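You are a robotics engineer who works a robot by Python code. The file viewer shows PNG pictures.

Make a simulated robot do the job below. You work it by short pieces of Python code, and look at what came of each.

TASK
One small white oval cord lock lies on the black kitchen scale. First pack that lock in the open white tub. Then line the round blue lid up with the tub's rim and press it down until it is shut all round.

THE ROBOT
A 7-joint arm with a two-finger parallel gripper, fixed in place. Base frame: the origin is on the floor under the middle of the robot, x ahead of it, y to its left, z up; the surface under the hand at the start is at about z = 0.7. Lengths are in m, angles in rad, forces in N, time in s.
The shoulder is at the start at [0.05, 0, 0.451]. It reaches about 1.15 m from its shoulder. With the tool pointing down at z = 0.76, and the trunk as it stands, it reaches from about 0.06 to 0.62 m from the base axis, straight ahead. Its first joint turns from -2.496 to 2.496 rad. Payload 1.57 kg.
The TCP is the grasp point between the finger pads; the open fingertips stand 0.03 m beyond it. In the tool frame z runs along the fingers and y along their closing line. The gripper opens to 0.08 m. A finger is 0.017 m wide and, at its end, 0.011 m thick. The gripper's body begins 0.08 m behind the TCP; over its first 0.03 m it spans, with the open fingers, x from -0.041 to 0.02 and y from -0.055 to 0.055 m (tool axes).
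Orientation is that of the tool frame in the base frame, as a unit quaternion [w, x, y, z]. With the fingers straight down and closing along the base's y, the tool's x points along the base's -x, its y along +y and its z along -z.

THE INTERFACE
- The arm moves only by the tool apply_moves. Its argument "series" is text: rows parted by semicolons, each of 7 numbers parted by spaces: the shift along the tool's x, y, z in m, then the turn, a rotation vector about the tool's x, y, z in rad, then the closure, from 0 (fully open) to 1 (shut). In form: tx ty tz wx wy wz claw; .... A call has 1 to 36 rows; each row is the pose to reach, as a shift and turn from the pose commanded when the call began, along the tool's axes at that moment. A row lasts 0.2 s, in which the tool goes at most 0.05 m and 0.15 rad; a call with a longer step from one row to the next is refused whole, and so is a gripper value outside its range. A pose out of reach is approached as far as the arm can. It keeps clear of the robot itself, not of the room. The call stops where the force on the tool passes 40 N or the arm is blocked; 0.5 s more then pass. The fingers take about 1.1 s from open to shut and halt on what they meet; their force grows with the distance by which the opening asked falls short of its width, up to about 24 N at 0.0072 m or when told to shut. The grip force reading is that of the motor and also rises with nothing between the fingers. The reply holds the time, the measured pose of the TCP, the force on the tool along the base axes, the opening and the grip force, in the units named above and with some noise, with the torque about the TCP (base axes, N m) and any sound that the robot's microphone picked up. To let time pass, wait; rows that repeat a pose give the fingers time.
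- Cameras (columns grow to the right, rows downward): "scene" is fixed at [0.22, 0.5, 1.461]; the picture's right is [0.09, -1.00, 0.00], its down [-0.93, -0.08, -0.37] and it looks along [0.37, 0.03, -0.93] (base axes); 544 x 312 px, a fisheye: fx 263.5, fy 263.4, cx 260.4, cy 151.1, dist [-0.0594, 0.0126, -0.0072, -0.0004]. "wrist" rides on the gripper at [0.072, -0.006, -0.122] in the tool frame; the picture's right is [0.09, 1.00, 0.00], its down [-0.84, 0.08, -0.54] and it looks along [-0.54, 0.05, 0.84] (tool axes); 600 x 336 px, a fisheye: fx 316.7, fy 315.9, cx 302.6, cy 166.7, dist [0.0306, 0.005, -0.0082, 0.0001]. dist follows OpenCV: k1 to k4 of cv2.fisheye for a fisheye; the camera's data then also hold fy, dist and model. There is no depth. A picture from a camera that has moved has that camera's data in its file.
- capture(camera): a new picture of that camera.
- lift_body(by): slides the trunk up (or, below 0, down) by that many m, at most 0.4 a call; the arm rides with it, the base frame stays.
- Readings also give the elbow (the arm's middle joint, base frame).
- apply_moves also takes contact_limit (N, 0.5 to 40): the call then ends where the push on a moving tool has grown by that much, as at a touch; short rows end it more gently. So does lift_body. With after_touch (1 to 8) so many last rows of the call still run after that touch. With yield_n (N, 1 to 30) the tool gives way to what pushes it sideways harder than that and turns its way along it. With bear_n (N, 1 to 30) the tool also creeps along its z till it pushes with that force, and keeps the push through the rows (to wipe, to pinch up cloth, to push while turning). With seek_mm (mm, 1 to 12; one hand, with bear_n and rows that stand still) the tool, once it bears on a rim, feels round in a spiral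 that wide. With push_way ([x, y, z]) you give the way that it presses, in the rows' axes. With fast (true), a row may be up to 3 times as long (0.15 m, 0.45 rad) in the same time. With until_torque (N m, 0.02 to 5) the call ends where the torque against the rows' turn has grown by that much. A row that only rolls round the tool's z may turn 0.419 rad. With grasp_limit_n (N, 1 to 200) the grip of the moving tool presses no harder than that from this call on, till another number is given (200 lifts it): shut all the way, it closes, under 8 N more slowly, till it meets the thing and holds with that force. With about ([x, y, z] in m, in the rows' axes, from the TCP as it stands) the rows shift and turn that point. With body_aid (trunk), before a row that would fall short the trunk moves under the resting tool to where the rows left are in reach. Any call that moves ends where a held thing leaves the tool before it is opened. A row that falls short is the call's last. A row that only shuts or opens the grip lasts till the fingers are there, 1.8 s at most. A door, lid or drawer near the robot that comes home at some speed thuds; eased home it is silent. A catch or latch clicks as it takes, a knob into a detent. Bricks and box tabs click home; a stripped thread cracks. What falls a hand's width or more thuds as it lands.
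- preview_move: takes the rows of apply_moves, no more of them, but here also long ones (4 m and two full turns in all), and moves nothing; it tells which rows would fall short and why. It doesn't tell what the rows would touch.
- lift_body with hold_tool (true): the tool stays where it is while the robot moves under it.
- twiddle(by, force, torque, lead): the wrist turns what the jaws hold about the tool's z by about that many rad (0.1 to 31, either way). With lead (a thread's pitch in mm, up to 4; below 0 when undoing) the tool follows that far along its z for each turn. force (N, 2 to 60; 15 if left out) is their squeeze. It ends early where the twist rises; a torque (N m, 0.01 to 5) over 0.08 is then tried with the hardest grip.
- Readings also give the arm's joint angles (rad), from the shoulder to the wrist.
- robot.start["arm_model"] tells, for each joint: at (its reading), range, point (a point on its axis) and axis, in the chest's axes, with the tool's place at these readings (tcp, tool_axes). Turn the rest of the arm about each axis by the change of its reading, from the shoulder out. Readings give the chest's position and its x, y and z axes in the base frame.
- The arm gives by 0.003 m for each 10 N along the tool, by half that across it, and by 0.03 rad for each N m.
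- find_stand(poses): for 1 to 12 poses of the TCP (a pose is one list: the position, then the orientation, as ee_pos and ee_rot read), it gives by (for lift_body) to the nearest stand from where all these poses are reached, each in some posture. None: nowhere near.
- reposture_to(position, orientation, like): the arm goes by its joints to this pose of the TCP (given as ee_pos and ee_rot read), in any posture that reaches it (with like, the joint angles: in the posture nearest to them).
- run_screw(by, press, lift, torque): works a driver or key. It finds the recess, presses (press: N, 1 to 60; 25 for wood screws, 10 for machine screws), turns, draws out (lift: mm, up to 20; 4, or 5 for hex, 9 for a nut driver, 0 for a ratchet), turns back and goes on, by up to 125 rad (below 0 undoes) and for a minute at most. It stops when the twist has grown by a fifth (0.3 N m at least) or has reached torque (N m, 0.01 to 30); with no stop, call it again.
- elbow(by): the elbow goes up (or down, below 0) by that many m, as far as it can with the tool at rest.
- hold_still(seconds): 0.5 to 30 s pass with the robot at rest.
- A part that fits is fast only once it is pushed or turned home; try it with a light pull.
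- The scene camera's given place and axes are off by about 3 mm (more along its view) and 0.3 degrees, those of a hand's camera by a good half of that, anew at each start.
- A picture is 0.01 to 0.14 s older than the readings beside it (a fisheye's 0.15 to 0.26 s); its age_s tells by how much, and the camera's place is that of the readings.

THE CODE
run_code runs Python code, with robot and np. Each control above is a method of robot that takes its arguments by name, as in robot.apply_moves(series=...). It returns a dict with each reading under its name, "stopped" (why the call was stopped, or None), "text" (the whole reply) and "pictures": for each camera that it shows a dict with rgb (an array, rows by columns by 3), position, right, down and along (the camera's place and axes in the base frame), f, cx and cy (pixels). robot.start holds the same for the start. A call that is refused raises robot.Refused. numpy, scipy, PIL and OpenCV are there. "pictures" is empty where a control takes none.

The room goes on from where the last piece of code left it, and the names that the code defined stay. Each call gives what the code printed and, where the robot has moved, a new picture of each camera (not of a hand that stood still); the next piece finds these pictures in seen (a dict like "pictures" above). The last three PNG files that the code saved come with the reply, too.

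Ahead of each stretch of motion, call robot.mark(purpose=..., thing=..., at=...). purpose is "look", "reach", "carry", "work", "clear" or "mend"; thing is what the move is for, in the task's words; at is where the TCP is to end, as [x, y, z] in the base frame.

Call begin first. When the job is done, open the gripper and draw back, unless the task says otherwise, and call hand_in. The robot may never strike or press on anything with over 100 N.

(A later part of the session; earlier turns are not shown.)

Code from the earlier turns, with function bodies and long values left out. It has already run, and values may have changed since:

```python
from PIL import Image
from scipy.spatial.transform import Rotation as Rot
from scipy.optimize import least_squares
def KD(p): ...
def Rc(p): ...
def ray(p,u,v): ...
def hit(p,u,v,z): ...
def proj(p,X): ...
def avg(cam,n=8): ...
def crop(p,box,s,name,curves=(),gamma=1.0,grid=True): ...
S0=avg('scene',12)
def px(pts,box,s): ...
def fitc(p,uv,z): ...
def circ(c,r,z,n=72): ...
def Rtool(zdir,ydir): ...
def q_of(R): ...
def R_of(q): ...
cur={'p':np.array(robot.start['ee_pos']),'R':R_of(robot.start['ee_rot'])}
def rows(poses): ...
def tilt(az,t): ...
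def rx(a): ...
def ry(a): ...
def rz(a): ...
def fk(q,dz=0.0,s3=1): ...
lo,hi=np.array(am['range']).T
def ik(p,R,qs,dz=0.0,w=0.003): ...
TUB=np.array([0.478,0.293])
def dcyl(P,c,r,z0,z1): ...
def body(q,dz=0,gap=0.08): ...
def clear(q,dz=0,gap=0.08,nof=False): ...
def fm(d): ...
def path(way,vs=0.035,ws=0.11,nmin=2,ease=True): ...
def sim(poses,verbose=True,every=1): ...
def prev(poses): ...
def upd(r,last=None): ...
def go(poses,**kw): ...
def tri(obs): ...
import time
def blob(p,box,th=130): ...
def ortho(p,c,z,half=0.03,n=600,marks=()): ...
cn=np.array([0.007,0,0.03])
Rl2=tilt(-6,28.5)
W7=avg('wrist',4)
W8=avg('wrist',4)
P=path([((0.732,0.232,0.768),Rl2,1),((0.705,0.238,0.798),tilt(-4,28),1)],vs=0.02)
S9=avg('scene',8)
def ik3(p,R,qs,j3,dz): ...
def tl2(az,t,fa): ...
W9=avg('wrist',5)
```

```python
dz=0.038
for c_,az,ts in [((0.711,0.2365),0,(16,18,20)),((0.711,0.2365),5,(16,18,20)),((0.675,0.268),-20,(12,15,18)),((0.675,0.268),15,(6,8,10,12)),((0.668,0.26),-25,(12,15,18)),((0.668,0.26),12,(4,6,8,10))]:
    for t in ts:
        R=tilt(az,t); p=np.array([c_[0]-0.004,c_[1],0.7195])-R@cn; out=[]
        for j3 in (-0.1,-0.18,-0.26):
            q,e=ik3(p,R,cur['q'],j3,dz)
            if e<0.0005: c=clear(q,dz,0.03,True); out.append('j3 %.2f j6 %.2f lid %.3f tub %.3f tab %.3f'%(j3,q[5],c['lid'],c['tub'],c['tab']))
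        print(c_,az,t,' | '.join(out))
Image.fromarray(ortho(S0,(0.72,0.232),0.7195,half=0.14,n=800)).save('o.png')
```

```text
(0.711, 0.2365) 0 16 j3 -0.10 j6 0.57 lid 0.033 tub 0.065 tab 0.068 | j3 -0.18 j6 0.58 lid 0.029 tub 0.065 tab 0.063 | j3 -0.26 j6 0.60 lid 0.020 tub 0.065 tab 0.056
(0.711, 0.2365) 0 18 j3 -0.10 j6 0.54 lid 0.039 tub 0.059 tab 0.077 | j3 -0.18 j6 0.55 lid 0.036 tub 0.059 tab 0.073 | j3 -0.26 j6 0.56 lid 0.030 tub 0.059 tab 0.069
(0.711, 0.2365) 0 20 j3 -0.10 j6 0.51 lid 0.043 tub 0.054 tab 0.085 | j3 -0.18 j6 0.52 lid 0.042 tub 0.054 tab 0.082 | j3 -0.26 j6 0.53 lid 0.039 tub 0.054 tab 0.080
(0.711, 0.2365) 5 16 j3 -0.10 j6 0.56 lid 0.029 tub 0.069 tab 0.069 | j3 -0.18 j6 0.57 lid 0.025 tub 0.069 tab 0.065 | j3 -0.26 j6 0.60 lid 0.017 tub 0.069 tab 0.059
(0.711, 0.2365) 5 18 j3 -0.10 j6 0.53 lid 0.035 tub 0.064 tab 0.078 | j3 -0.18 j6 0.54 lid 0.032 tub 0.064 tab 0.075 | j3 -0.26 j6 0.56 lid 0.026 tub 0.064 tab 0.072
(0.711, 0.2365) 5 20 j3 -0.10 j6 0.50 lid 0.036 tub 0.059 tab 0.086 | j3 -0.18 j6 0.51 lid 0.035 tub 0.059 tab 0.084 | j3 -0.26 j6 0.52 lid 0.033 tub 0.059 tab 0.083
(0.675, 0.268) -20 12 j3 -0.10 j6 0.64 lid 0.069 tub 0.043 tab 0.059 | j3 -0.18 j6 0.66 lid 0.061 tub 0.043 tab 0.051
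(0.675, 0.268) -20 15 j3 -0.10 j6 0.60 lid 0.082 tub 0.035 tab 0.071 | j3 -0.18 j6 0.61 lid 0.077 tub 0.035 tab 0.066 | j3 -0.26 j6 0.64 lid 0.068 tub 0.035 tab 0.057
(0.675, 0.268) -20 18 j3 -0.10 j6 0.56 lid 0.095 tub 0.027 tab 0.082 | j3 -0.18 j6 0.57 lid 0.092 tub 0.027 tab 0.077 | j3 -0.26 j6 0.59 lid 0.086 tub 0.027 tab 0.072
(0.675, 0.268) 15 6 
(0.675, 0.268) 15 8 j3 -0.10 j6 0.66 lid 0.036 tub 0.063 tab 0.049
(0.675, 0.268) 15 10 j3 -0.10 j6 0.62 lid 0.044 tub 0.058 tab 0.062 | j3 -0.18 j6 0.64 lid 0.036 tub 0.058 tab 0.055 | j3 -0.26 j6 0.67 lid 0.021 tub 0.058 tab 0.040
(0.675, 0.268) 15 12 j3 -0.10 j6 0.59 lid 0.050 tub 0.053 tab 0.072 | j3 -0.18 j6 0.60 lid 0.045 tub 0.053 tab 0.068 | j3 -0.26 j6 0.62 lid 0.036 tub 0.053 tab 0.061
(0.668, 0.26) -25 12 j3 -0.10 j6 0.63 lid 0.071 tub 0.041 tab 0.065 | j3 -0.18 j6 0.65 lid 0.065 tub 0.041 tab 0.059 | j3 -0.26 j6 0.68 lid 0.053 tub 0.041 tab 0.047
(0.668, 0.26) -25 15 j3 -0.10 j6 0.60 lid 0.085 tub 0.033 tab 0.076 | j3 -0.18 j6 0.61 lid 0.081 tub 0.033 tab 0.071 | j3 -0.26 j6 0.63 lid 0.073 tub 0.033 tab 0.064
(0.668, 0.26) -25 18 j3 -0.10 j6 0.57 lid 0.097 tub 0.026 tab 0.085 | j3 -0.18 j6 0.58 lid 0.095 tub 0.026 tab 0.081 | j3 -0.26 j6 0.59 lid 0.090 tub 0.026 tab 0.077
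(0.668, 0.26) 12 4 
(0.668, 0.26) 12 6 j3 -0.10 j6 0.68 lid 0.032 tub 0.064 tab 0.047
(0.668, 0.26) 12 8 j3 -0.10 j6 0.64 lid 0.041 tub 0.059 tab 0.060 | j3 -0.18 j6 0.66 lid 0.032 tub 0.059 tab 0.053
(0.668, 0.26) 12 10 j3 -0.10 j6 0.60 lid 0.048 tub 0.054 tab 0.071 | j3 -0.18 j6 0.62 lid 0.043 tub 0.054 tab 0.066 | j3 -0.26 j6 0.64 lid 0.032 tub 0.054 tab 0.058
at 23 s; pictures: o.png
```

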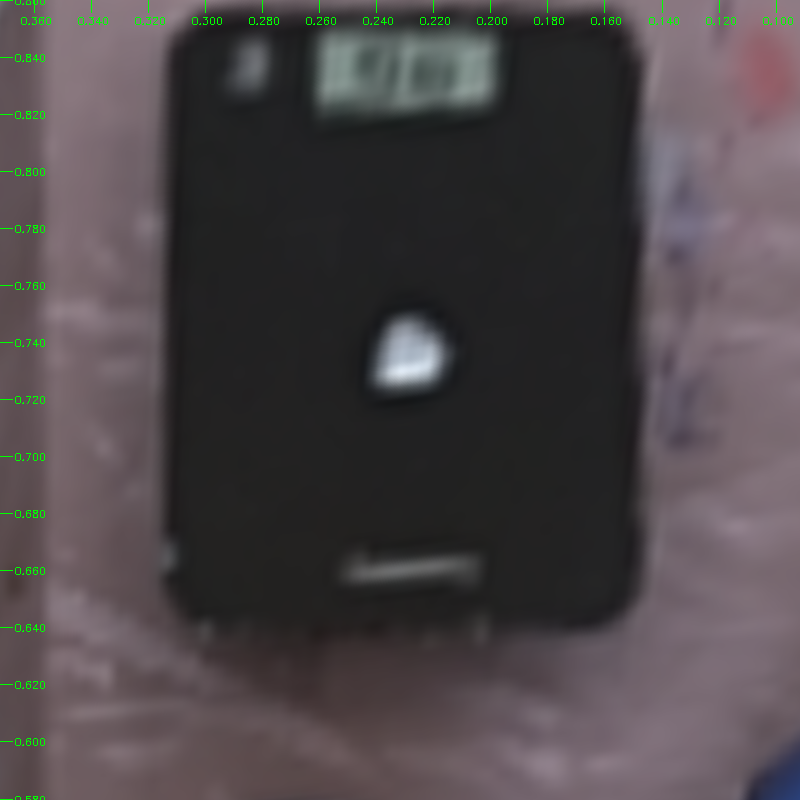

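```python
Ra=tilt(5,19); ca=np.array([0.711-0.0035,0.2362,0.7200]); ga=ca-Ra@cn
robot.mark(purpose='mend',thing='white cord lock on the scale',at=[float(x) for x in ga])
r=robot.lift_body(by=0.038,hold_tool=True); print(r['text']); upd(r)
P=path([(ga+[0,0,0.02],Ra,0.6),(ga+[0,0,0.001],Ra,0.62)],vs=0.012,ws=0.07); sim(P); t=prev(P); print(t)
if 'every row' in t:
    r=go(P,grasp_limit_n=3)
    W=avg('wrist',4); crop(W,(230,70,380,240),6,'w.png'); Image.fromarray(ortho(W,(0.712,0.236),0.7225)).save('o.png')
```

```text
t: 24.6
ee_pos: [0.7046, 0.2383, 0.7979]
ee_rot: [0.241, 0.031, 0.97, -0.011]
force: [-0.3, 0.0, -0.3]
torque: [-0.04, -0.01, 0.01]
finger_gap: 0.0
grip_force: 0.0
joint angles: [0.061, 0.209, -0.278, 0.11, 0.229, 0.508, 0.499]
elbow: [0.3667, 0.1471, 0.9902]
trunk travel left (down, up): [-0.208, 0.002]
chest position: [0.0004, 0.0012, 0.5743]
chest axes: [[1.0, 0.0, -0.0021], [0.0, 1.0, -0.0021], [0.0021, 0.0021, 1.0]]
0 [0.705 0.238 0.797] [ 0.06  0.22 -0.28  0.1   0.23  0.51  0.49] e0.0000 lid 0.065 bot 0.086 tub 0.067 tab 0.068
1 [0.705 0.238 0.794] [ 0.06  0.22 -0.27  0.09  0.23  0.53  0.46] e0.0000 lid 0.062 bot 0.082 tub 0.070 tab 0.065
2 [0.704 0.237 0.789] [ 0.06  0.24 -0.26  0.08  0.24  0.55  0.41] e0.0000 lid 0.054 bot 0.074 tub 0.074 tab 0.060
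3 [0.704 0.236 0.782] [ 0.07  0.25 -0.25  0.06  0.25  0.57  0.37] e0.0000 lid 0.042 bot 0.062 tub 0.077 tab 0.053
4 [0.704 0.236 0.772] [ 0.07  0.26 -0.25  0.06  0.26  0.57  0.34] e0.0000 lid 0.034 bot 0.054 tub 0.075 tab 0.042
5 [0.704 0.236 0.762] [ 0.07  0.25 -0.25  0.08  0.27  0.55  0.34] e0.0000 lid 0.032 bot 0.052 tub 0.069 tab 0.032
6 [0.704 0.236 0.755] [ 0.07  0.25 -0.25  0.09  0.28  0.54  0.33] e0.0000 lid 0.031 bot 0.052 tub 0.064 tab 0.025
7 [0.704 0.236 0.752] [ 0.06  0.24 -0.25  0.1   0.28  0.54  0.33] e0.0000 lid 0.031 bot 0.051 tub 0.063 tab 0.022
every row is in reach
t: 26.4
ee_pos: [0.7045, 0.2362, 0.7546]
ee_rot: [0.166, -0.042, 0.985, 0.008]
force: [-0.7, 0.7, 0.9]
torque: [0.01, 0.01, 0.03]
finger_gap: 0.0315
grip_force: 0.1
joint angles: [0.058, 0.243, -0.25, 0.098, 0.281, 0.538, 0.328]
elbow: [0.3994, 0.1354, 0.9724]
joints allow a turn about the tool's z of: [2.618, -3.491]
trunk travel left (down, up): [-0.208, 0.002]
chest position: [0.0005, 0.0011, 0.5742]
chest axes: [[1.0, 0.0, -0.0023], [0.0, 1.0, -0.002], [0.0023, 0.002, 1.0]]
err [0.0001 0.0003 0.003 ] [ 0.002  -0.0022 -0.0017] lid 0.033 bot 0.053 tub 0.064 tab 0.025
at 26 s; pictures: scene, wrist, w.png, o.png
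```

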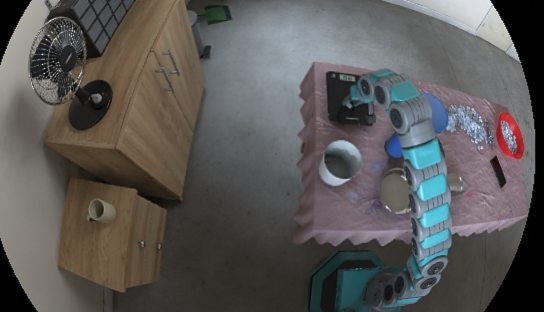

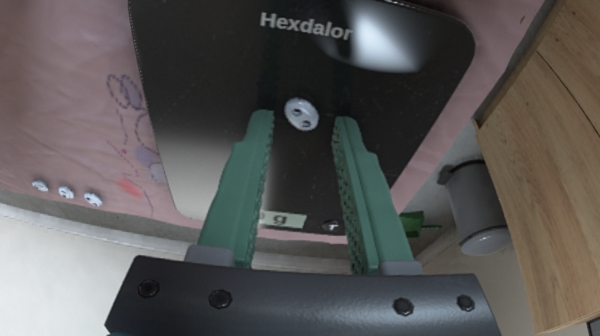

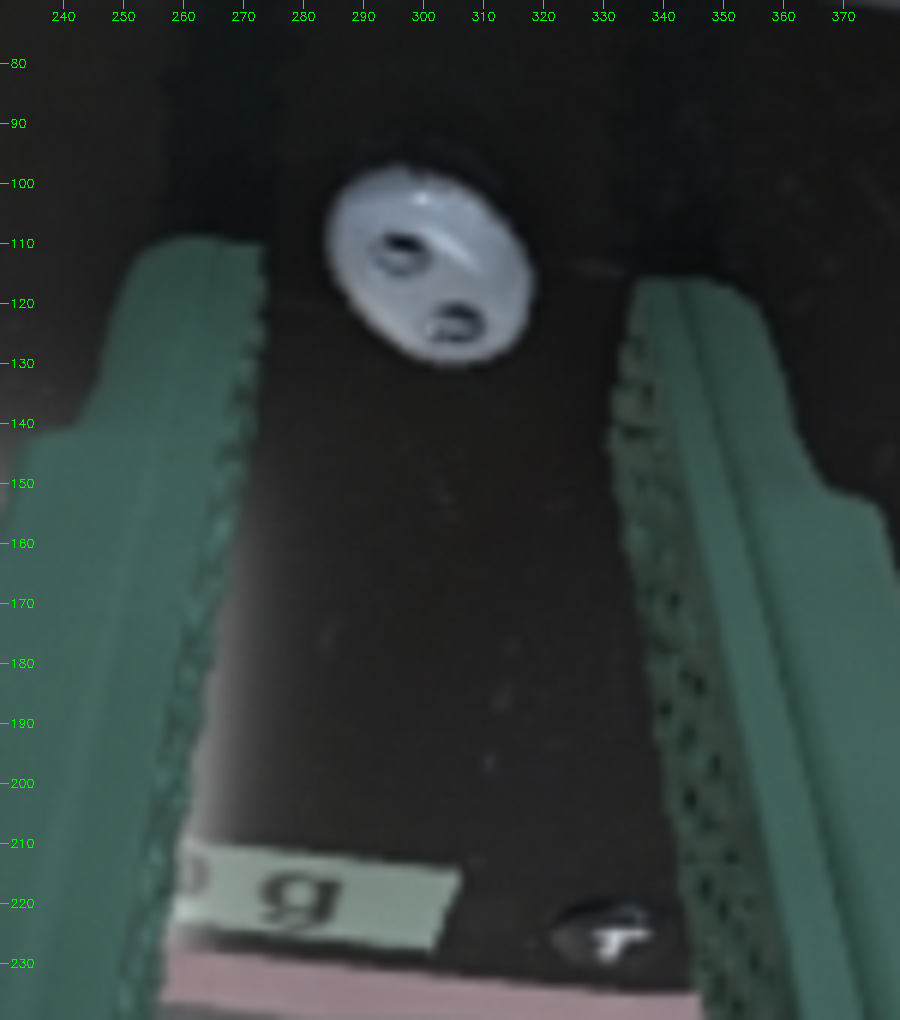

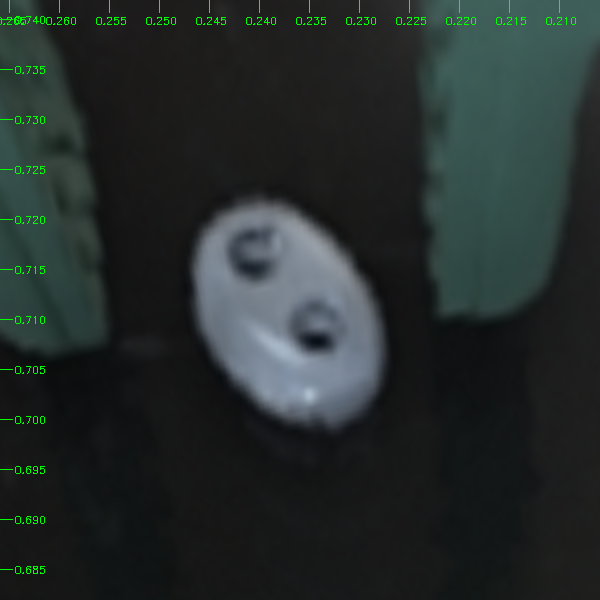

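```python
def tcp_cam(W,R=None):
    R=cur['R'] if R is None else R
    return W['position']-R@np.array([0.0718,-0.0065,-0.1225])
print(tcp_cam(W),tcp_cam(W8,Rl2),tcp_cam(W7,Rl2),fk(cur['q'],cur['dz'])[0],fk([0.082, 0.264, -0.274, 0.049, 0.136, 0.541, 0.557],0.0006)[0])
g=cur['p']+np.array([-0.001,-0.0017,-0.0037])
r=go([(g,Ra,0.68),(g,Ra,0.7),(g,Ra,1.0)],grasp_limit_n=3)
W=avg('wrist',4); crop(W,(230,70,380,240),6,'w.png'); Image.fromarray(ortho(W,(0.712,0.236),0.7225)).save('o.png')
```

```text
[0.70439372 0.23766807 0.75414977] [0.74036458 0.23075885 0.7498049 ] [0.74086458 0.23245885 0.7489049 ] [0.70338987 0.23562254 0.75467878] [0.73947877 0.23004525 0.75072099]
t: 27.9
ee_pos: [0.7019, 0.2356, 0.751]
ee_rot: [0.166, -0.041, 0.985, 0.006]
force: [-0.1, -1.0, 1.0]
mean force: [-0.06, 0.05, -0.09]
torque: [0.0, 0.01, -0.04]
finger_gap: 0.0174
grip_force: 5.4
joint angles: [0.058, 0.239, -0.251, 0.106, 0.286, 0.531, 0.323]
elbow: [0.3996, 0.1334, 0.9715]
joints allow a turn about the tool's z of: [2.618, -3.491]
trunk travel left (down, up): [-0.208, 0.002]
chest position: [0.0005, 0.0011, 0.5742]
chest axes: [[1.0, 0.0, -0.0023], [0.0, 1.0, -0.002], [0.0023, 0.002, 1.0]]
err [-0.0015  0.0014  0.0031] [-0.0016 -0.0024 -0.0044] lid 0.032 bot 0.052 tub 0.062 tab 0.022
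at 28 s; pictures: scene, wrist, w.png, o.png
```

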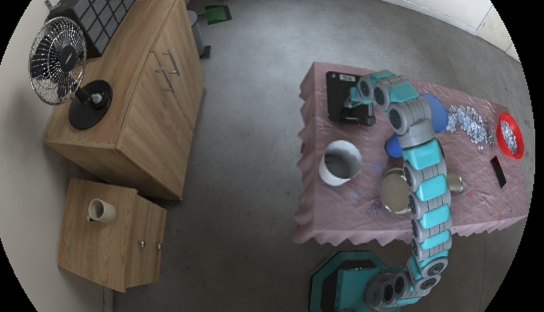

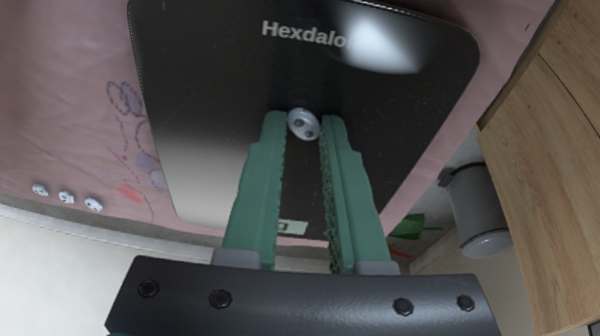

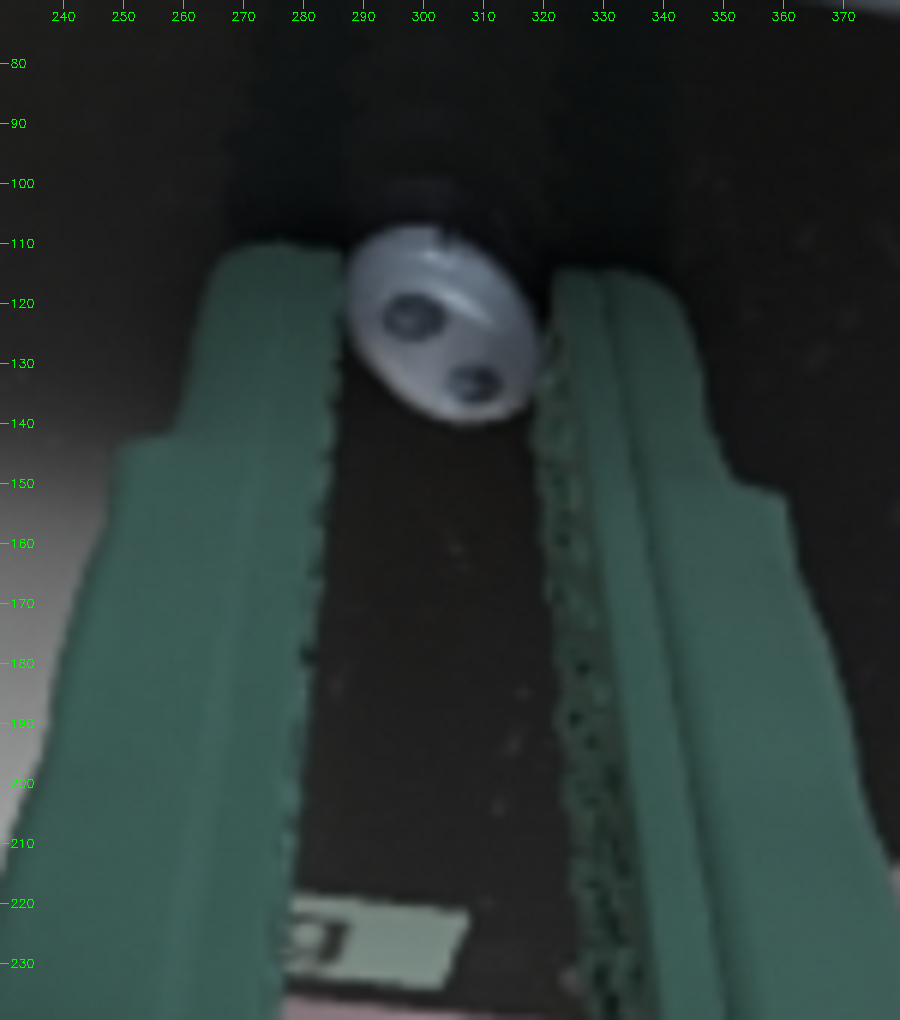

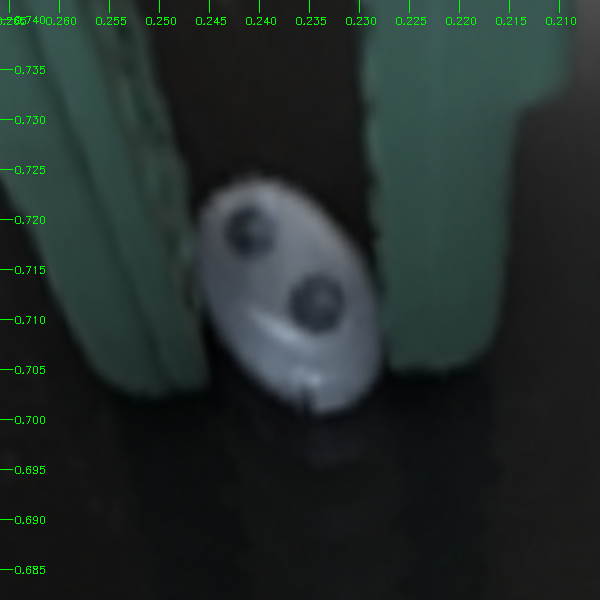

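```python
c0=cur['p']+Ra@cn
Rb=tilt(-17,17); cb=c0+np.array([-0.040,0.027,0.0005]); gb=cb-Rb@cn
robot.mark(purpose='mend',thing='white cord lock on the scale',at=[float(x) for x in gb])
P=path([(gb,Rb,1)],vs=0.015,ws=0.1); sim(P); t=prev(P); print(t)
if 'every row' in t:
    r=go(P)
    W=avg('wrist',4); crop(W,(230,70,380,240),6,'w.png'); Image.fromarray(ortho(W,(0.672,0.262),0.7225)).save('o.png')
```

```text
0 [0.7   0.236 0.748] [ 0.05  0.24 -0.25  0.11  0.28  0.53  0.35] e0.0000 lid 0.035 bot 0.055 tub 0.056 tab 0.018
1 [0.694 0.241 0.748] [ 0.04  0.24 -0.26  0.11  0.27  0.54  0.44] e0.0000 lid 0.045 bot 0.065 tub 0.047 tab 0.018
2 [0.684 0.248 0.748] [ 0.03  0.24 -0.27  0.1   0.25  0.55  0.56] e0.0000 lid 0.057 bot 0.078 tub 0.036 tab 0.018
3 [0.674 0.255 0.748] [ 0.02  0.24 -0.27  0.1   0.23  0.56  0.68] e0.0000 lid 0.069 bot 0.090 tub 0.029 tab 0.018
4 [0.667 0.26  0.748] [ 0.    0.24 -0.28  0.09  0.22  0.58  0.76] e0.0000 lid 0.077 bot 0.098 tub 0.026 tab 0.018
5 [0.665 0.262 0.749] [-0.    0.24 -0.28  0.09  0.21  0.58  0.8 ] e0.0000 lid 0.081 bot 0.101 tub 0.026 tab 0.018
every row is in reach
t: 29.6
ee_pos: [0.664, 0.2627, 0.7496]
ee_rot: [0.146, 0.148, 0.978, -0.022]
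force: [0.5, -0.1, 0.3]
torque: [0.02, 0.01, -0.02]
finger_gap: 0.0169
grip_force: 4.2
joint angles: [-0.003, 0.239, -0.276, 0.091, 0.213, 0.581, 0.796]
elbow: [0.3829, 0.1707, 0.9724]
joints allow a turn about the tool's z of: [2.094, -3.84]
trunk travel left (down, up): [-0.208, 0.002]
chest position: [0.0004, 0.0012, 0.5743]
chest axes: [[1.0, 0.0, -0.0021], [0.0, 1.0, -0.0022], [0.0021, 0.0022, 1.0]]
err [-0.0005  0.0006  0.0011] [ 0.0003  0.0003 -0.0036] lid 0.082 bot 0.103 tub 0.027 tab 0.021
at 30 s; pictures: scene, wrist, w.png, o.png
```

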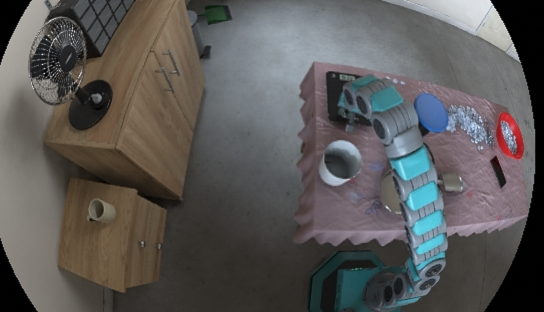

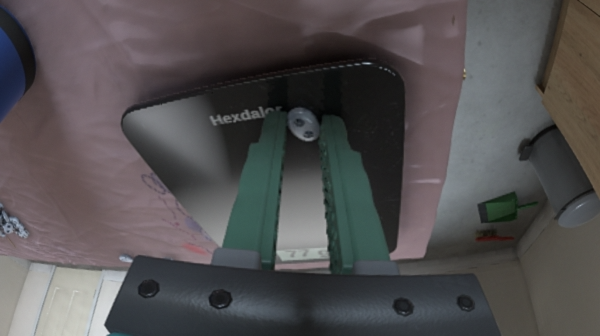

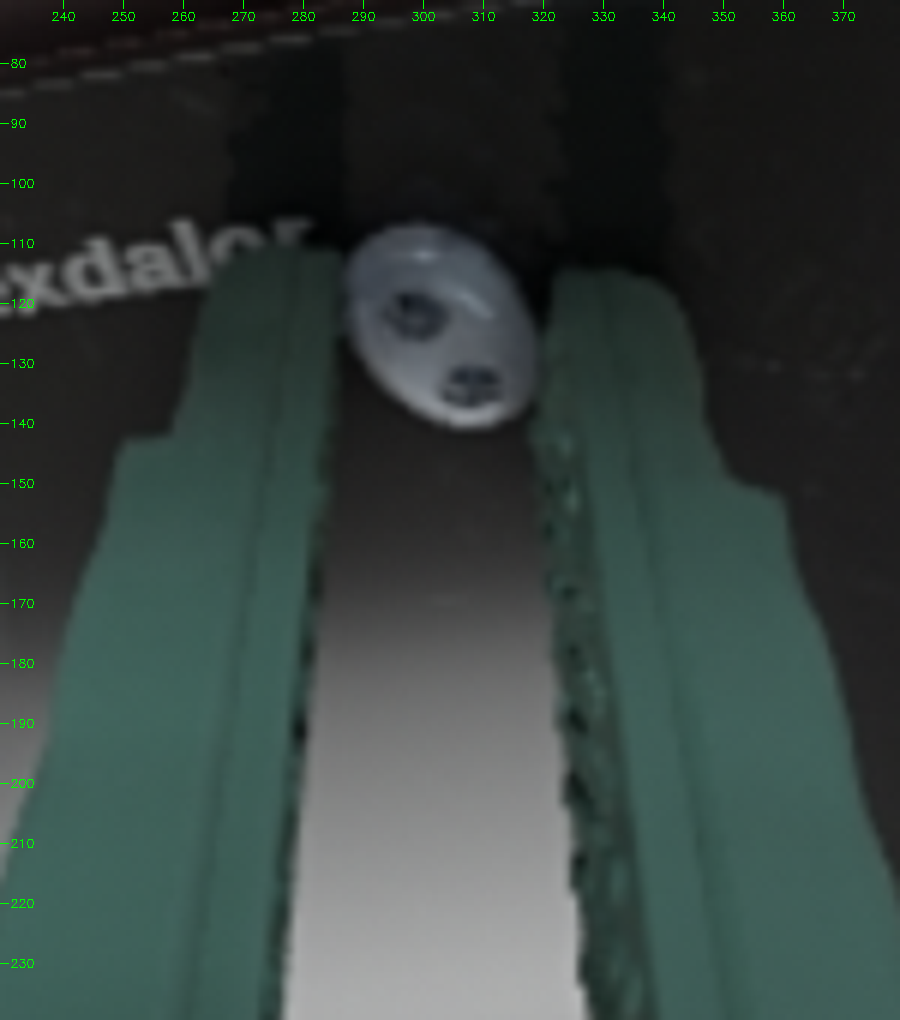

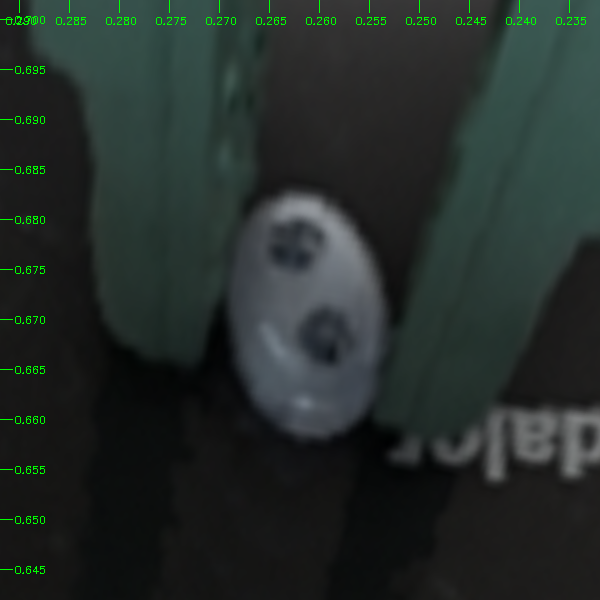

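```python
Lc=np.array([0.6712,0.2606,cb[2]])
def atlock(az,t,h,back=0.005):
    R=tilt(az,t); a=np.radians(az); return Lc+np.array([-back*np.cos(a),-back*np.sin(a),h])-R@cn,R
P=[(cur['p']+[0,0,0.0004],Rb,0.66),(cur['p']+[0,0,0.0008],Rb,0.62),(cur['p']+[0,0,0.001],Rb,0.62)]+[(*atlock(az,t,h),0.62) for az,t,h in [(-14,16.5,0.002),(-8,15.5,0.002),(-1,14.3,0.002),(6,13.1,0.002),(11,12.3,0.002),(13,12,0.0015)]]
robot.mark(purpose='mend',thing='white cord lock on the scale',at=[float(x) for x in P[-1][0]])
sim(P); t=prev(P); print(t)
if 'every row' in t:
    r=go(P)
    W=avg('wrist',4); crop(W,(230,70,380,280),5,'w.png'); Image.fromarray(ortho(W,(0.672,0.262),0.7225)).save('o.png')
    print(tcp_cam(W)+cur['R']@cn,np.array(r['ee_pos'])+cur['R']@cn)
```

```text
0 [0.665 0.262 0.749] [-0.    0.24 -0.28  0.09  0.21  0.58  0.8 ] e0.0000 lid 0.081 bot 0.101 tub 0.026 tab 0.019
1 [0.665 0.262 0.749] [-0.    0.24 -0.28  0.09  0.21  0.58  0.8 ] e0.0000 lid 0.081 bot 0.101 tub 0.026 tab 0.019
2 [0.665 0.262 0.75 ] [-0.    0.24 -0.28  0.09  0.21  0.58  0.8 ] e0.0000 lid 0.081 bot 0.101 tub 0.026 tab 0.019
3 [0.665 0.262 0.751] [ 0.    0.24 -0.27  0.09  0.22  0.58  0.74] e0.0000 lid 0.078 bot 0.098 tub 0.028 tab 0.020
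4 [0.665 0.261 0.751] [ 0.01  0.24 -0.27  0.09  0.26  0.58  0.62] e0.0000 lid 0.070 bot 0.091 tub 0.031 tab 0.020
5 [0.666 0.261 0.751] [ 0.02  0.24 -0.26  0.09  0.29  0.58  0.49] e0.0000 lid 0.061 bot 0.082 tub 0.037 tab 0.020
6 [0.666 0.26  0.751] [ 0.03  0.25 -0.25  0.08  0.31  0.59  0.36] e0.0000 lid 0.052 bot 0.072 tub 0.044 tab 0.020
7 [0.667 0.26  0.751] [ 0.04  0.25 -0.25  0.07  0.33  0.59  0.28] e0.0000 lid 0.045 bot 0.065 tub 0.049 tab 0.020
8 [0.667 0.26  0.75 ] [ 0.04  0.25 -0.25  0.07  0.34  0.6   0.24] e0.0000 lid 0.042 bot 0.062 tub 0.052 tab 0.020
every row is in reach
t: 32.1
ee_pos: [0.6676, 0.2609, 0.7501]
ee_rot: [0.106, -0.112, 0.988, 0.011]
force: [-0.9, -0.6, -0.3]
torque: [-0.02, 0.02, -0.01]
finger_gap: 0.0302
grip_force: 0.0
joint angles: [0.033, 0.251, -0.244, 0.075, 0.328, 0.595, 0.241]
elbow: [0.4023, 0.1407, 0.9676]
joints allow a turn about the tool's z of: [2.793, -3.316]
trunk travel left (down, up): [-0.208, 0.002]
chest position: [0.0006, 0.0011, 0.5742]
chest axes: [[1.0, 0.0, -0.0024], [0.0, 1.0, -0.002], [0.0024, 0.002, 1.0]]
err [0.0007 0.0013 0.    ] [-0.001  -0.0044 -0.0013] lid 0.045 bot 0.065 tub 0.055 tab 0.025
[0.66659115 0.26002411 0.72070517] [0.66700594 0.26076285 0.71930019]
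at 32 s; pictures: scene, wrist, w.png, o.png
```

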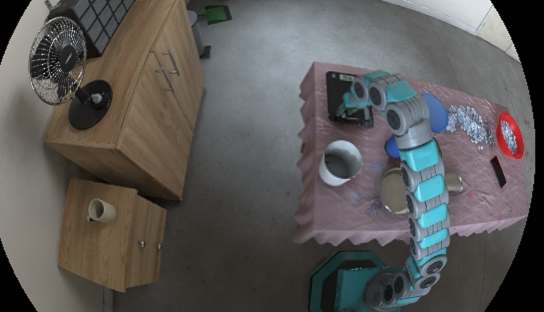

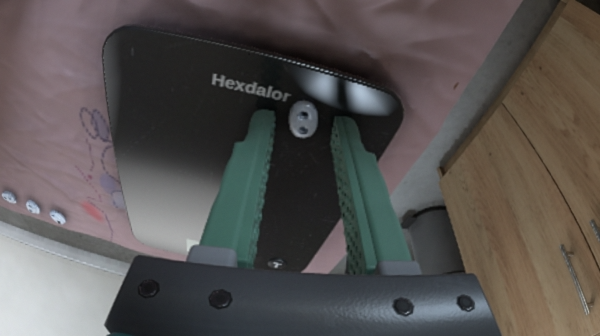

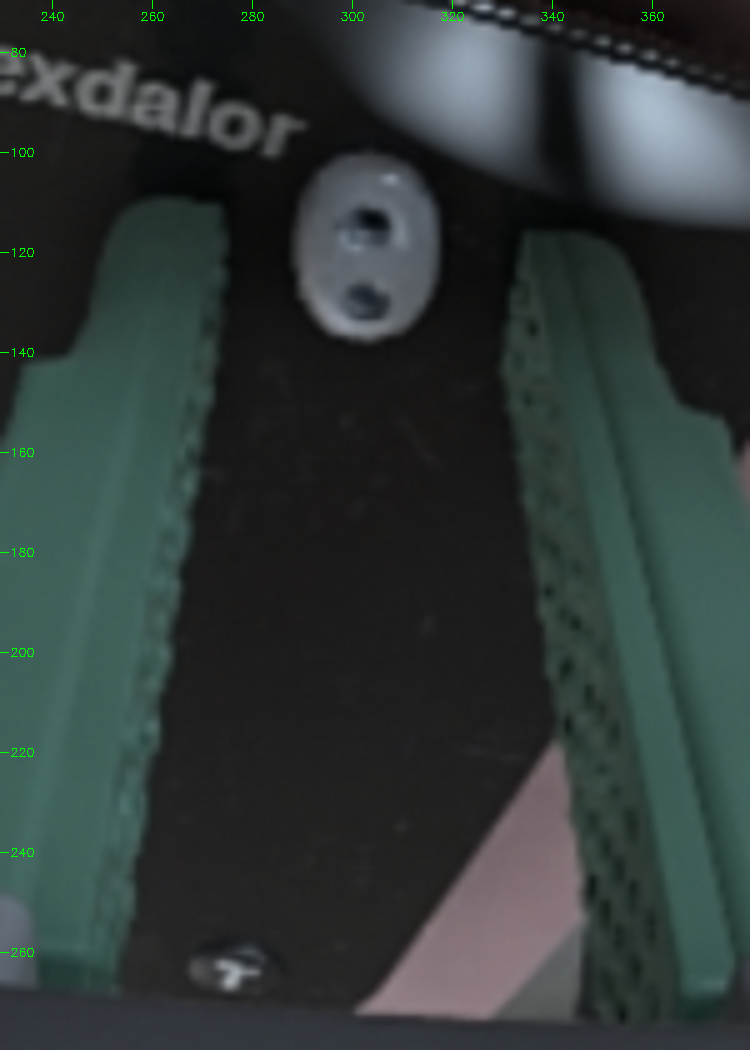

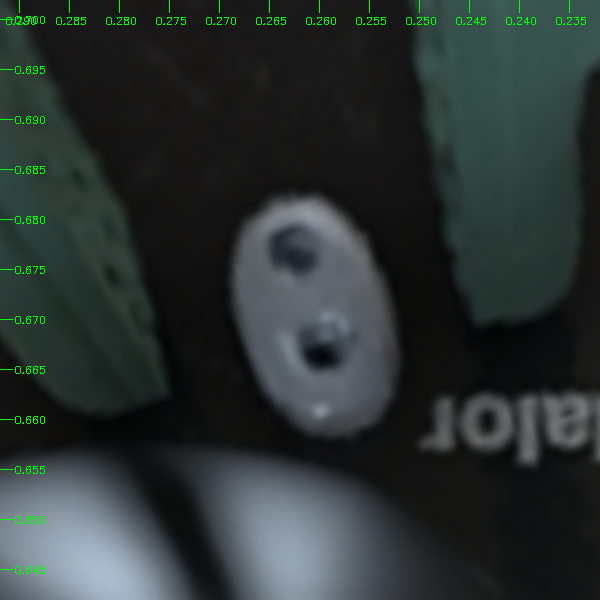

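```python
R=cur['R']; g=cur['p']+np.array([-0.0015,-0.001,-0.0012])
r=go([(g,R,0.7),(g,R,0.72),(g,R,1.0)],grasp_limit_n=4)
W=avg('wrist',3); crop(W,(250,80,360,170),7,'a.png')
if 0.011<r['finger_gap']<0.018:
    robot.mark(purpose='carry',thing='white cord lock to the white tub',at=[0.478,0.293,0.745])
    P=path([(g+[-0.001,0,0.012],R,1),(g+[-0.01,0.001,0.035],tilt(13,16),1)],vs=0.015); t=prev(P); print(t)
    if 'every row' in t:
        r=go(P); W=avg('wrist',3); crop(W,(250,80,360,170),7,'b.png')
```

```text
t: 34.2
ee_pos: [0.6665, 0.2578, 0.7503]
ee_rot: [0.106, -0.111, 0.988, 0.012]
force: [0.4, 0.2, 1.0]
mean force: [0.13, -0.12, 0.2]
torque: [-0.02, 0.0, 0.01]
finger_gap: 0.0144
grip_force: 4.8
joint angles: [0.031, 0.246, -0.244, 0.084, 0.337, 0.588, 0.23]
elbow: [0.3964, 0.1397, 0.9734]
joints allow a turn about the tool's z of: [2.793, -3.316]
trunk travel left (down, up): [-0.208, 0.002]
chest position: [0.0005, 0.0011, 0.5743]
chest axes: [[1.0, 0.0, -0.0022], [0.0, 1.0, -0.002], [0.0022, 0.002, 1.0]]
err [ 0.0011 -0.0008  0.0014] [ 0.0011 -0.0042 -0.0031] lid 0.046 bot 0.066 tub 0.053 tab 0.023
every row is in reach
t: 35.7
ee_pos: [0.6545, 0.2595, 0.7858]
ee_rot: [0.139, -0.112, 0.984, 0.015]
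force: [-0.6, 0.6, 1.4]
torque: [-0.02, -0.02, 0.01]
finger_gap: 0.0144
grip_force: 5.0
joint angles: [0.024, 0.216, -0.241, 0.099, 0.351, 0.574, 0.218]
elbow: [0.3707, 0.1388, 0.9961]
joints allow a turn about the tool's z of: [2.793, -3.316]
trunk travel left (down, up): [-0.208, 0.002]
chest position: [0.0004, 0.0012, 0.5742]
chest axes: [[1.0, 0.0, -0.002], [0.0, 1.0, -0.0021], [0.002, 0.0021, 1.0]]
err [-0.0009 -0.0001  0.0019] [-0.0013 -0.0016 -0.0005] lid 0.067 bot 0.087 tub 0.071 tab 0.060
at 36 s; pictures: scene, wrist, a.png, b.png
```

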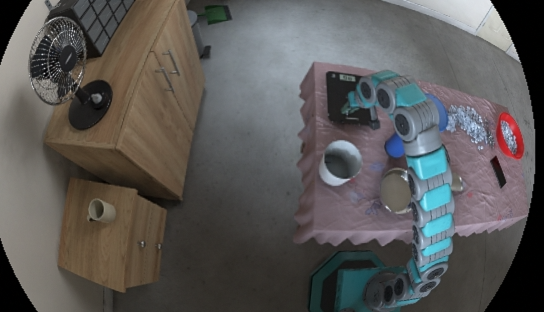

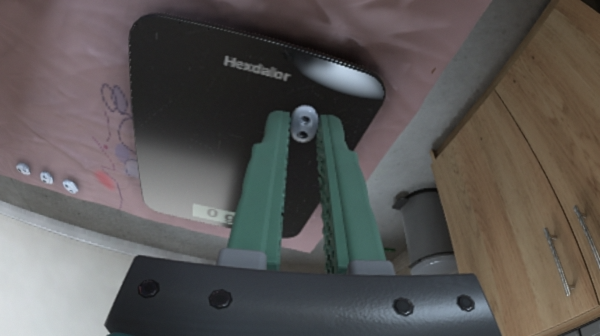

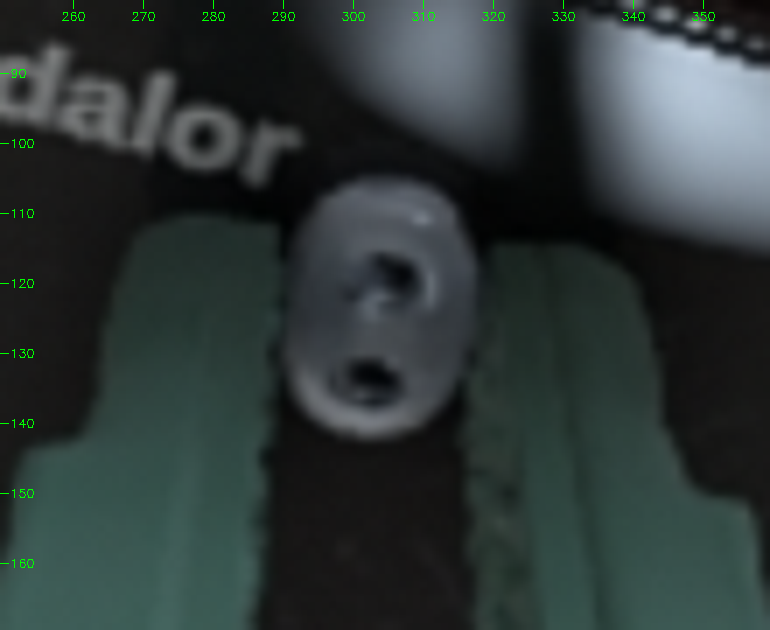

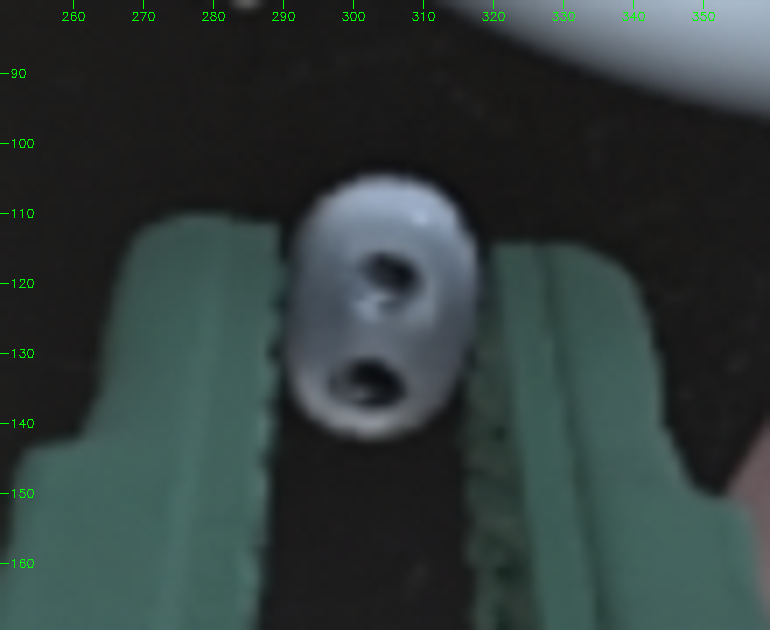

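```python
Rt=tilt(22,7)
P=path([((0.615,0.267,0.84),tilt(15,20),1),((0.545,0.28,0.864),tilt(18,16),1),((0.475,0.291,0.85),Rt,1)],vs=0.03)
sim(P); t=prev(P+[((0.477,0.292,0.745),tilt(22,2),1)]); print(t)
if 'every row' in t:
    r=go(P); WT1=avg('wrist',5); crop(WT1,(150,0,460,240),4,'w.png',curves=[circ(TUB,0.059,0.80,120)])
```

```text
0 [0.652 0.26  0.791] [ 0.02  0.21 -0.24  0.1   0.36  0.57  0.21] e0.0000 lid 0.068 bot 0.088 tub 0.071 tab 0.061
1 [0.643 0.262 0.808] [ 0.02  0.2  -0.24  0.11  0.37  0.56  0.2 ] e0.0000 lid 0.069 bot 0.086 tub 0.082 tab 0.079
2 [0.627 0.265 0.83 ] [ 0.01  0.18 -0.24  0.12  0.39  0.56  0.19] e0.0000 lid 0.066 bot 0.084 tub 0.086 tab 0.100
3 [0.605 0.269 0.846] [-0.01  0.16 -0.23  0.13  0.4   0.57  0.17] e0.0000 lid 0.068 bot 0.088 tub 0.070 tab 0.116
4 [0.58  0.274 0.857] [-0.03  0.14 -0.23  0.14  0.42  0.58  0.17] e0.0000 lid 0.075 bot 0.095 tub 0.052 tab 0.127
5 [0.554 0.278 0.863] [-0.04  0.13 -0.23  0.14  0.44  0.6   0.16] e0.0000 lid 0.087 bot 0.106 tub 0.039 tab 0.132
6 [0.527 0.283 0.863] [-0.06  0.12 -0.23  0.15  0.46  0.61  0.15] e0.0000 lid 0.100 bot 0.119 tub 0.033 tab 0.133
7 [0.501 0.287 0.859] [-0.09  0.11 -0.23  0.16  0.48  0.63  0.14] e0.0000 lid 0.114 bot 0.133 tub 0.028 tab 0.128
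8 [0.483 0.29  0.853] [-0.1   0.11 -0.23  0.16  0.49  0.64  0.14] e0.0000 lid 0.121 bot 0.141 tub 0.022 tab 0.122
9 [0.475 0.291 0.85 ] [-0.11  0.1  -0.24  0.17  0.49  0.65  0.13] e0.0000 lid 0.124 bot 0.145 tub 0.019 tab 0.119
every row is in reach
t: 38.0
ee_pos: [0.4756, 0.2908, 0.8503]
ee_rot: [0.062, -0.19, 0.98, 0.014]
force: [0.1, 0.2, 0.0]
torque: [-0.03, -0.01, -0.01]
finger_gap: 0.0144
grip_force: 5.1
joint angles: [-0.119, 0.103, -0.227, 0.169, 0.483, 0.648, 0.131]
elbow: [0.2409, 0.1607, 1.0643]
joints allow a turn about the tool's z of: [2.793, -3.142]
trunk travel left (down, up): [-0.208, 0.002]
chest position: [0.0011, 0.0013, 0.5729]
chest axes: [[1.0, 0.0, -0.001], [0.0, 1.0, -0.0022], [0.001, 0.0022, 1.0]]
err [ 0.0006 -0.0002  0.0003] [ 0.0054 -0.0031 -0.0007] lid 0.122 bot 0.142 tub 0.021 tab 0.121
at 38 s; pictures: scene, wrist, w.png
```

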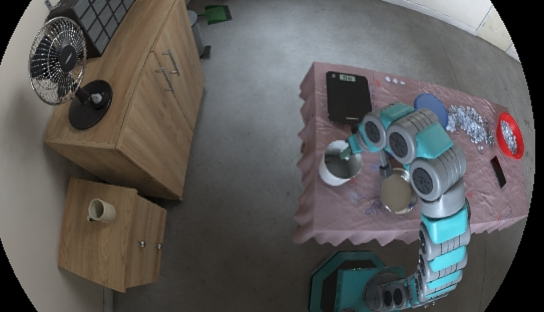

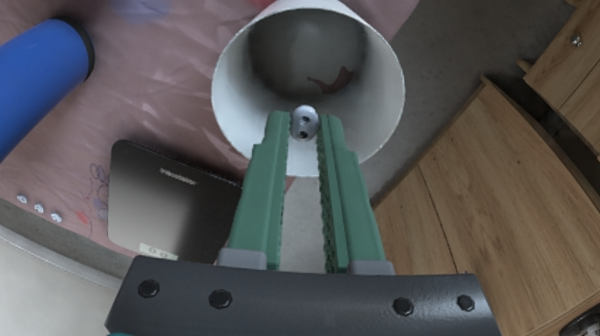

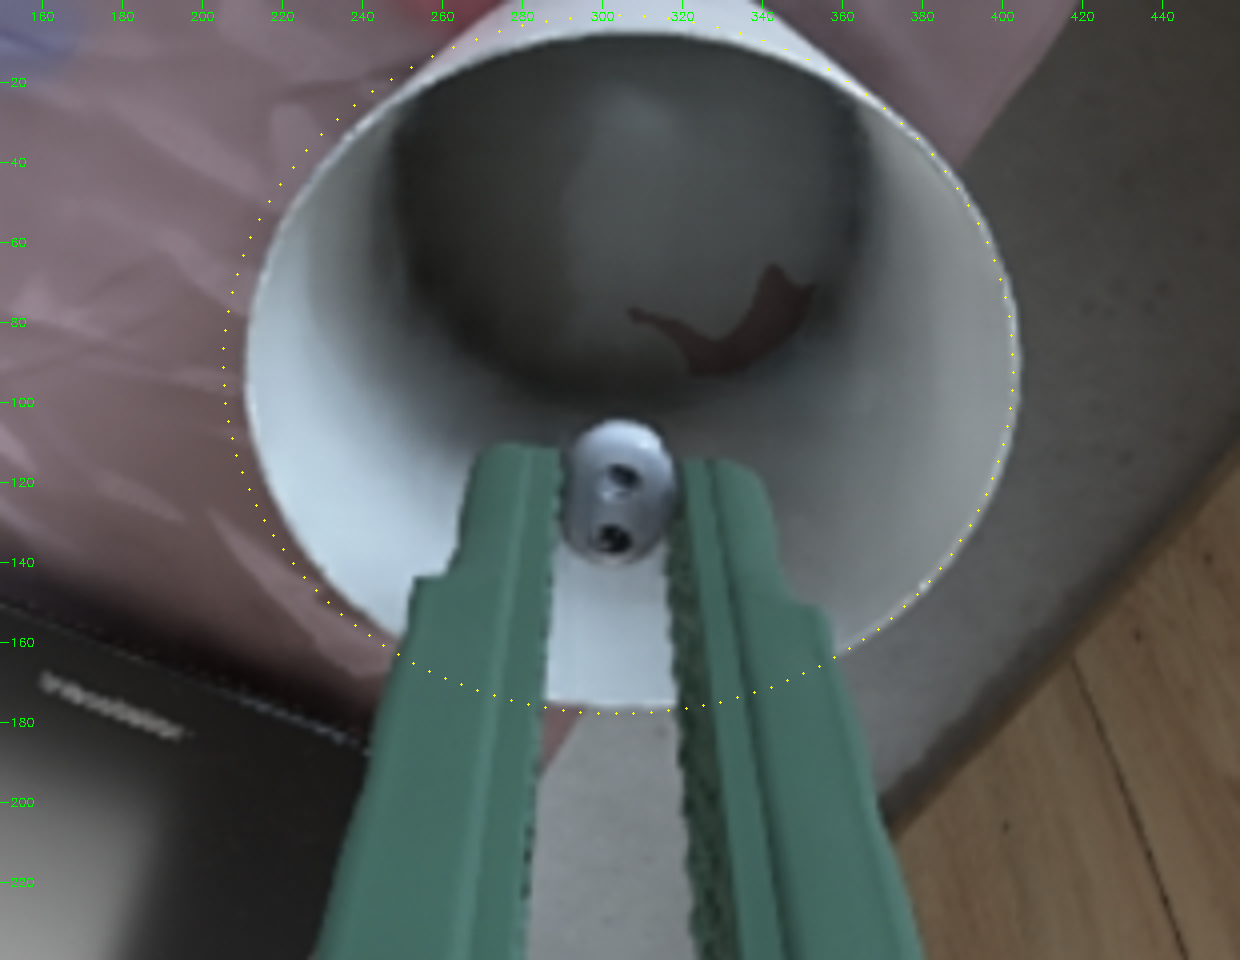

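```python
Rd=tilt(22,2); gd=np.array([0.477,0.294,0.739])
robot.mark(purpose='carry',thing='white cord lock to the white tub',at=[float(x) for x in gd])
r=go(path([(gd,Rd,1)],vs=0.022))
robot.mark(purpose='clear',thing='white cord lock in the tub',at=[0.47,0.29,0.86])
r=go([(gd,Rd,0.6)])
WT2=avg('wrist',5); crop(WT2,(0,0,600,336),2,'w.png',curves=[circ(TUB,0.059,0.80,120)],gamma=0.7)
```

```text
t: 40.1
ee_pos: [0.4777, 0.2951, 0.7391]
ee_rot: [0.018, -0.192, 0.981, 0.003]
force: [0.0, 0.0, 0.6]
torque: [0.0, -0.01, 0.0]
finger_gap: 0.0144
grip_force: 4.2
joint angles: [-0.182, 0.103, -0.265, 0.265, 0.51, 0.557, 0.049]
elbow: [0.2524, 0.1878, 1.0265]
joints allow a turn about the tool's z of: [2.967, -3.316]
trunk travel left (down, up): [-0.208, 0.002]
chest position: [0.0011, 0.0013, 0.573]
chest axes: [[1.0, 0.0, -0.0011], [0.0, 1.0, -0.0023], [0.0011, 0.0023, 1.0]]
err [0.0007 0.0011 0.0001] [-0.0004 -0.0019  0.0026] lid 0.131 bot 0.145 tub -0.054 tab 0.009
t: 41.0
ee_pos: [0.4775, 0.2949, 0.7388]
ee_rot: [0.018, -0.192, 0.981, 0.003]
force: [-0.1, -0.8, -0.1]
mean force: [-0.01, 0.2, 0.04]
torque: [0.01, 0.0, 0.0]
finger_gap: 0.0323
grip_force: 0.1
joint angles: [-0.182, 0.103, -0.265, 0.265, 0.51, 0.557, 0.049]
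elbow: [0.2514, 0.1854, 1.0256]
joints allow a turn about the tool's z of: [2.967, -3.316]
trunk travel left (down, up): [-0.208, 0.002]
chest position: [0.0012, 0.0013, 0.5729]
chest axes: [[1.0, 0.0, -0.0011], [0.0, 1.0, -0.0023], [0.0011, 0.0023, 1.0]]
err [ 0.0005  0.0009 -0.0002] [-0.0004 -0.0019  0.0026] lid 0.131 bot 0.145 tub -0.047 tab 0.009
at 41 s; pictures: scene, wrist, w.png
```

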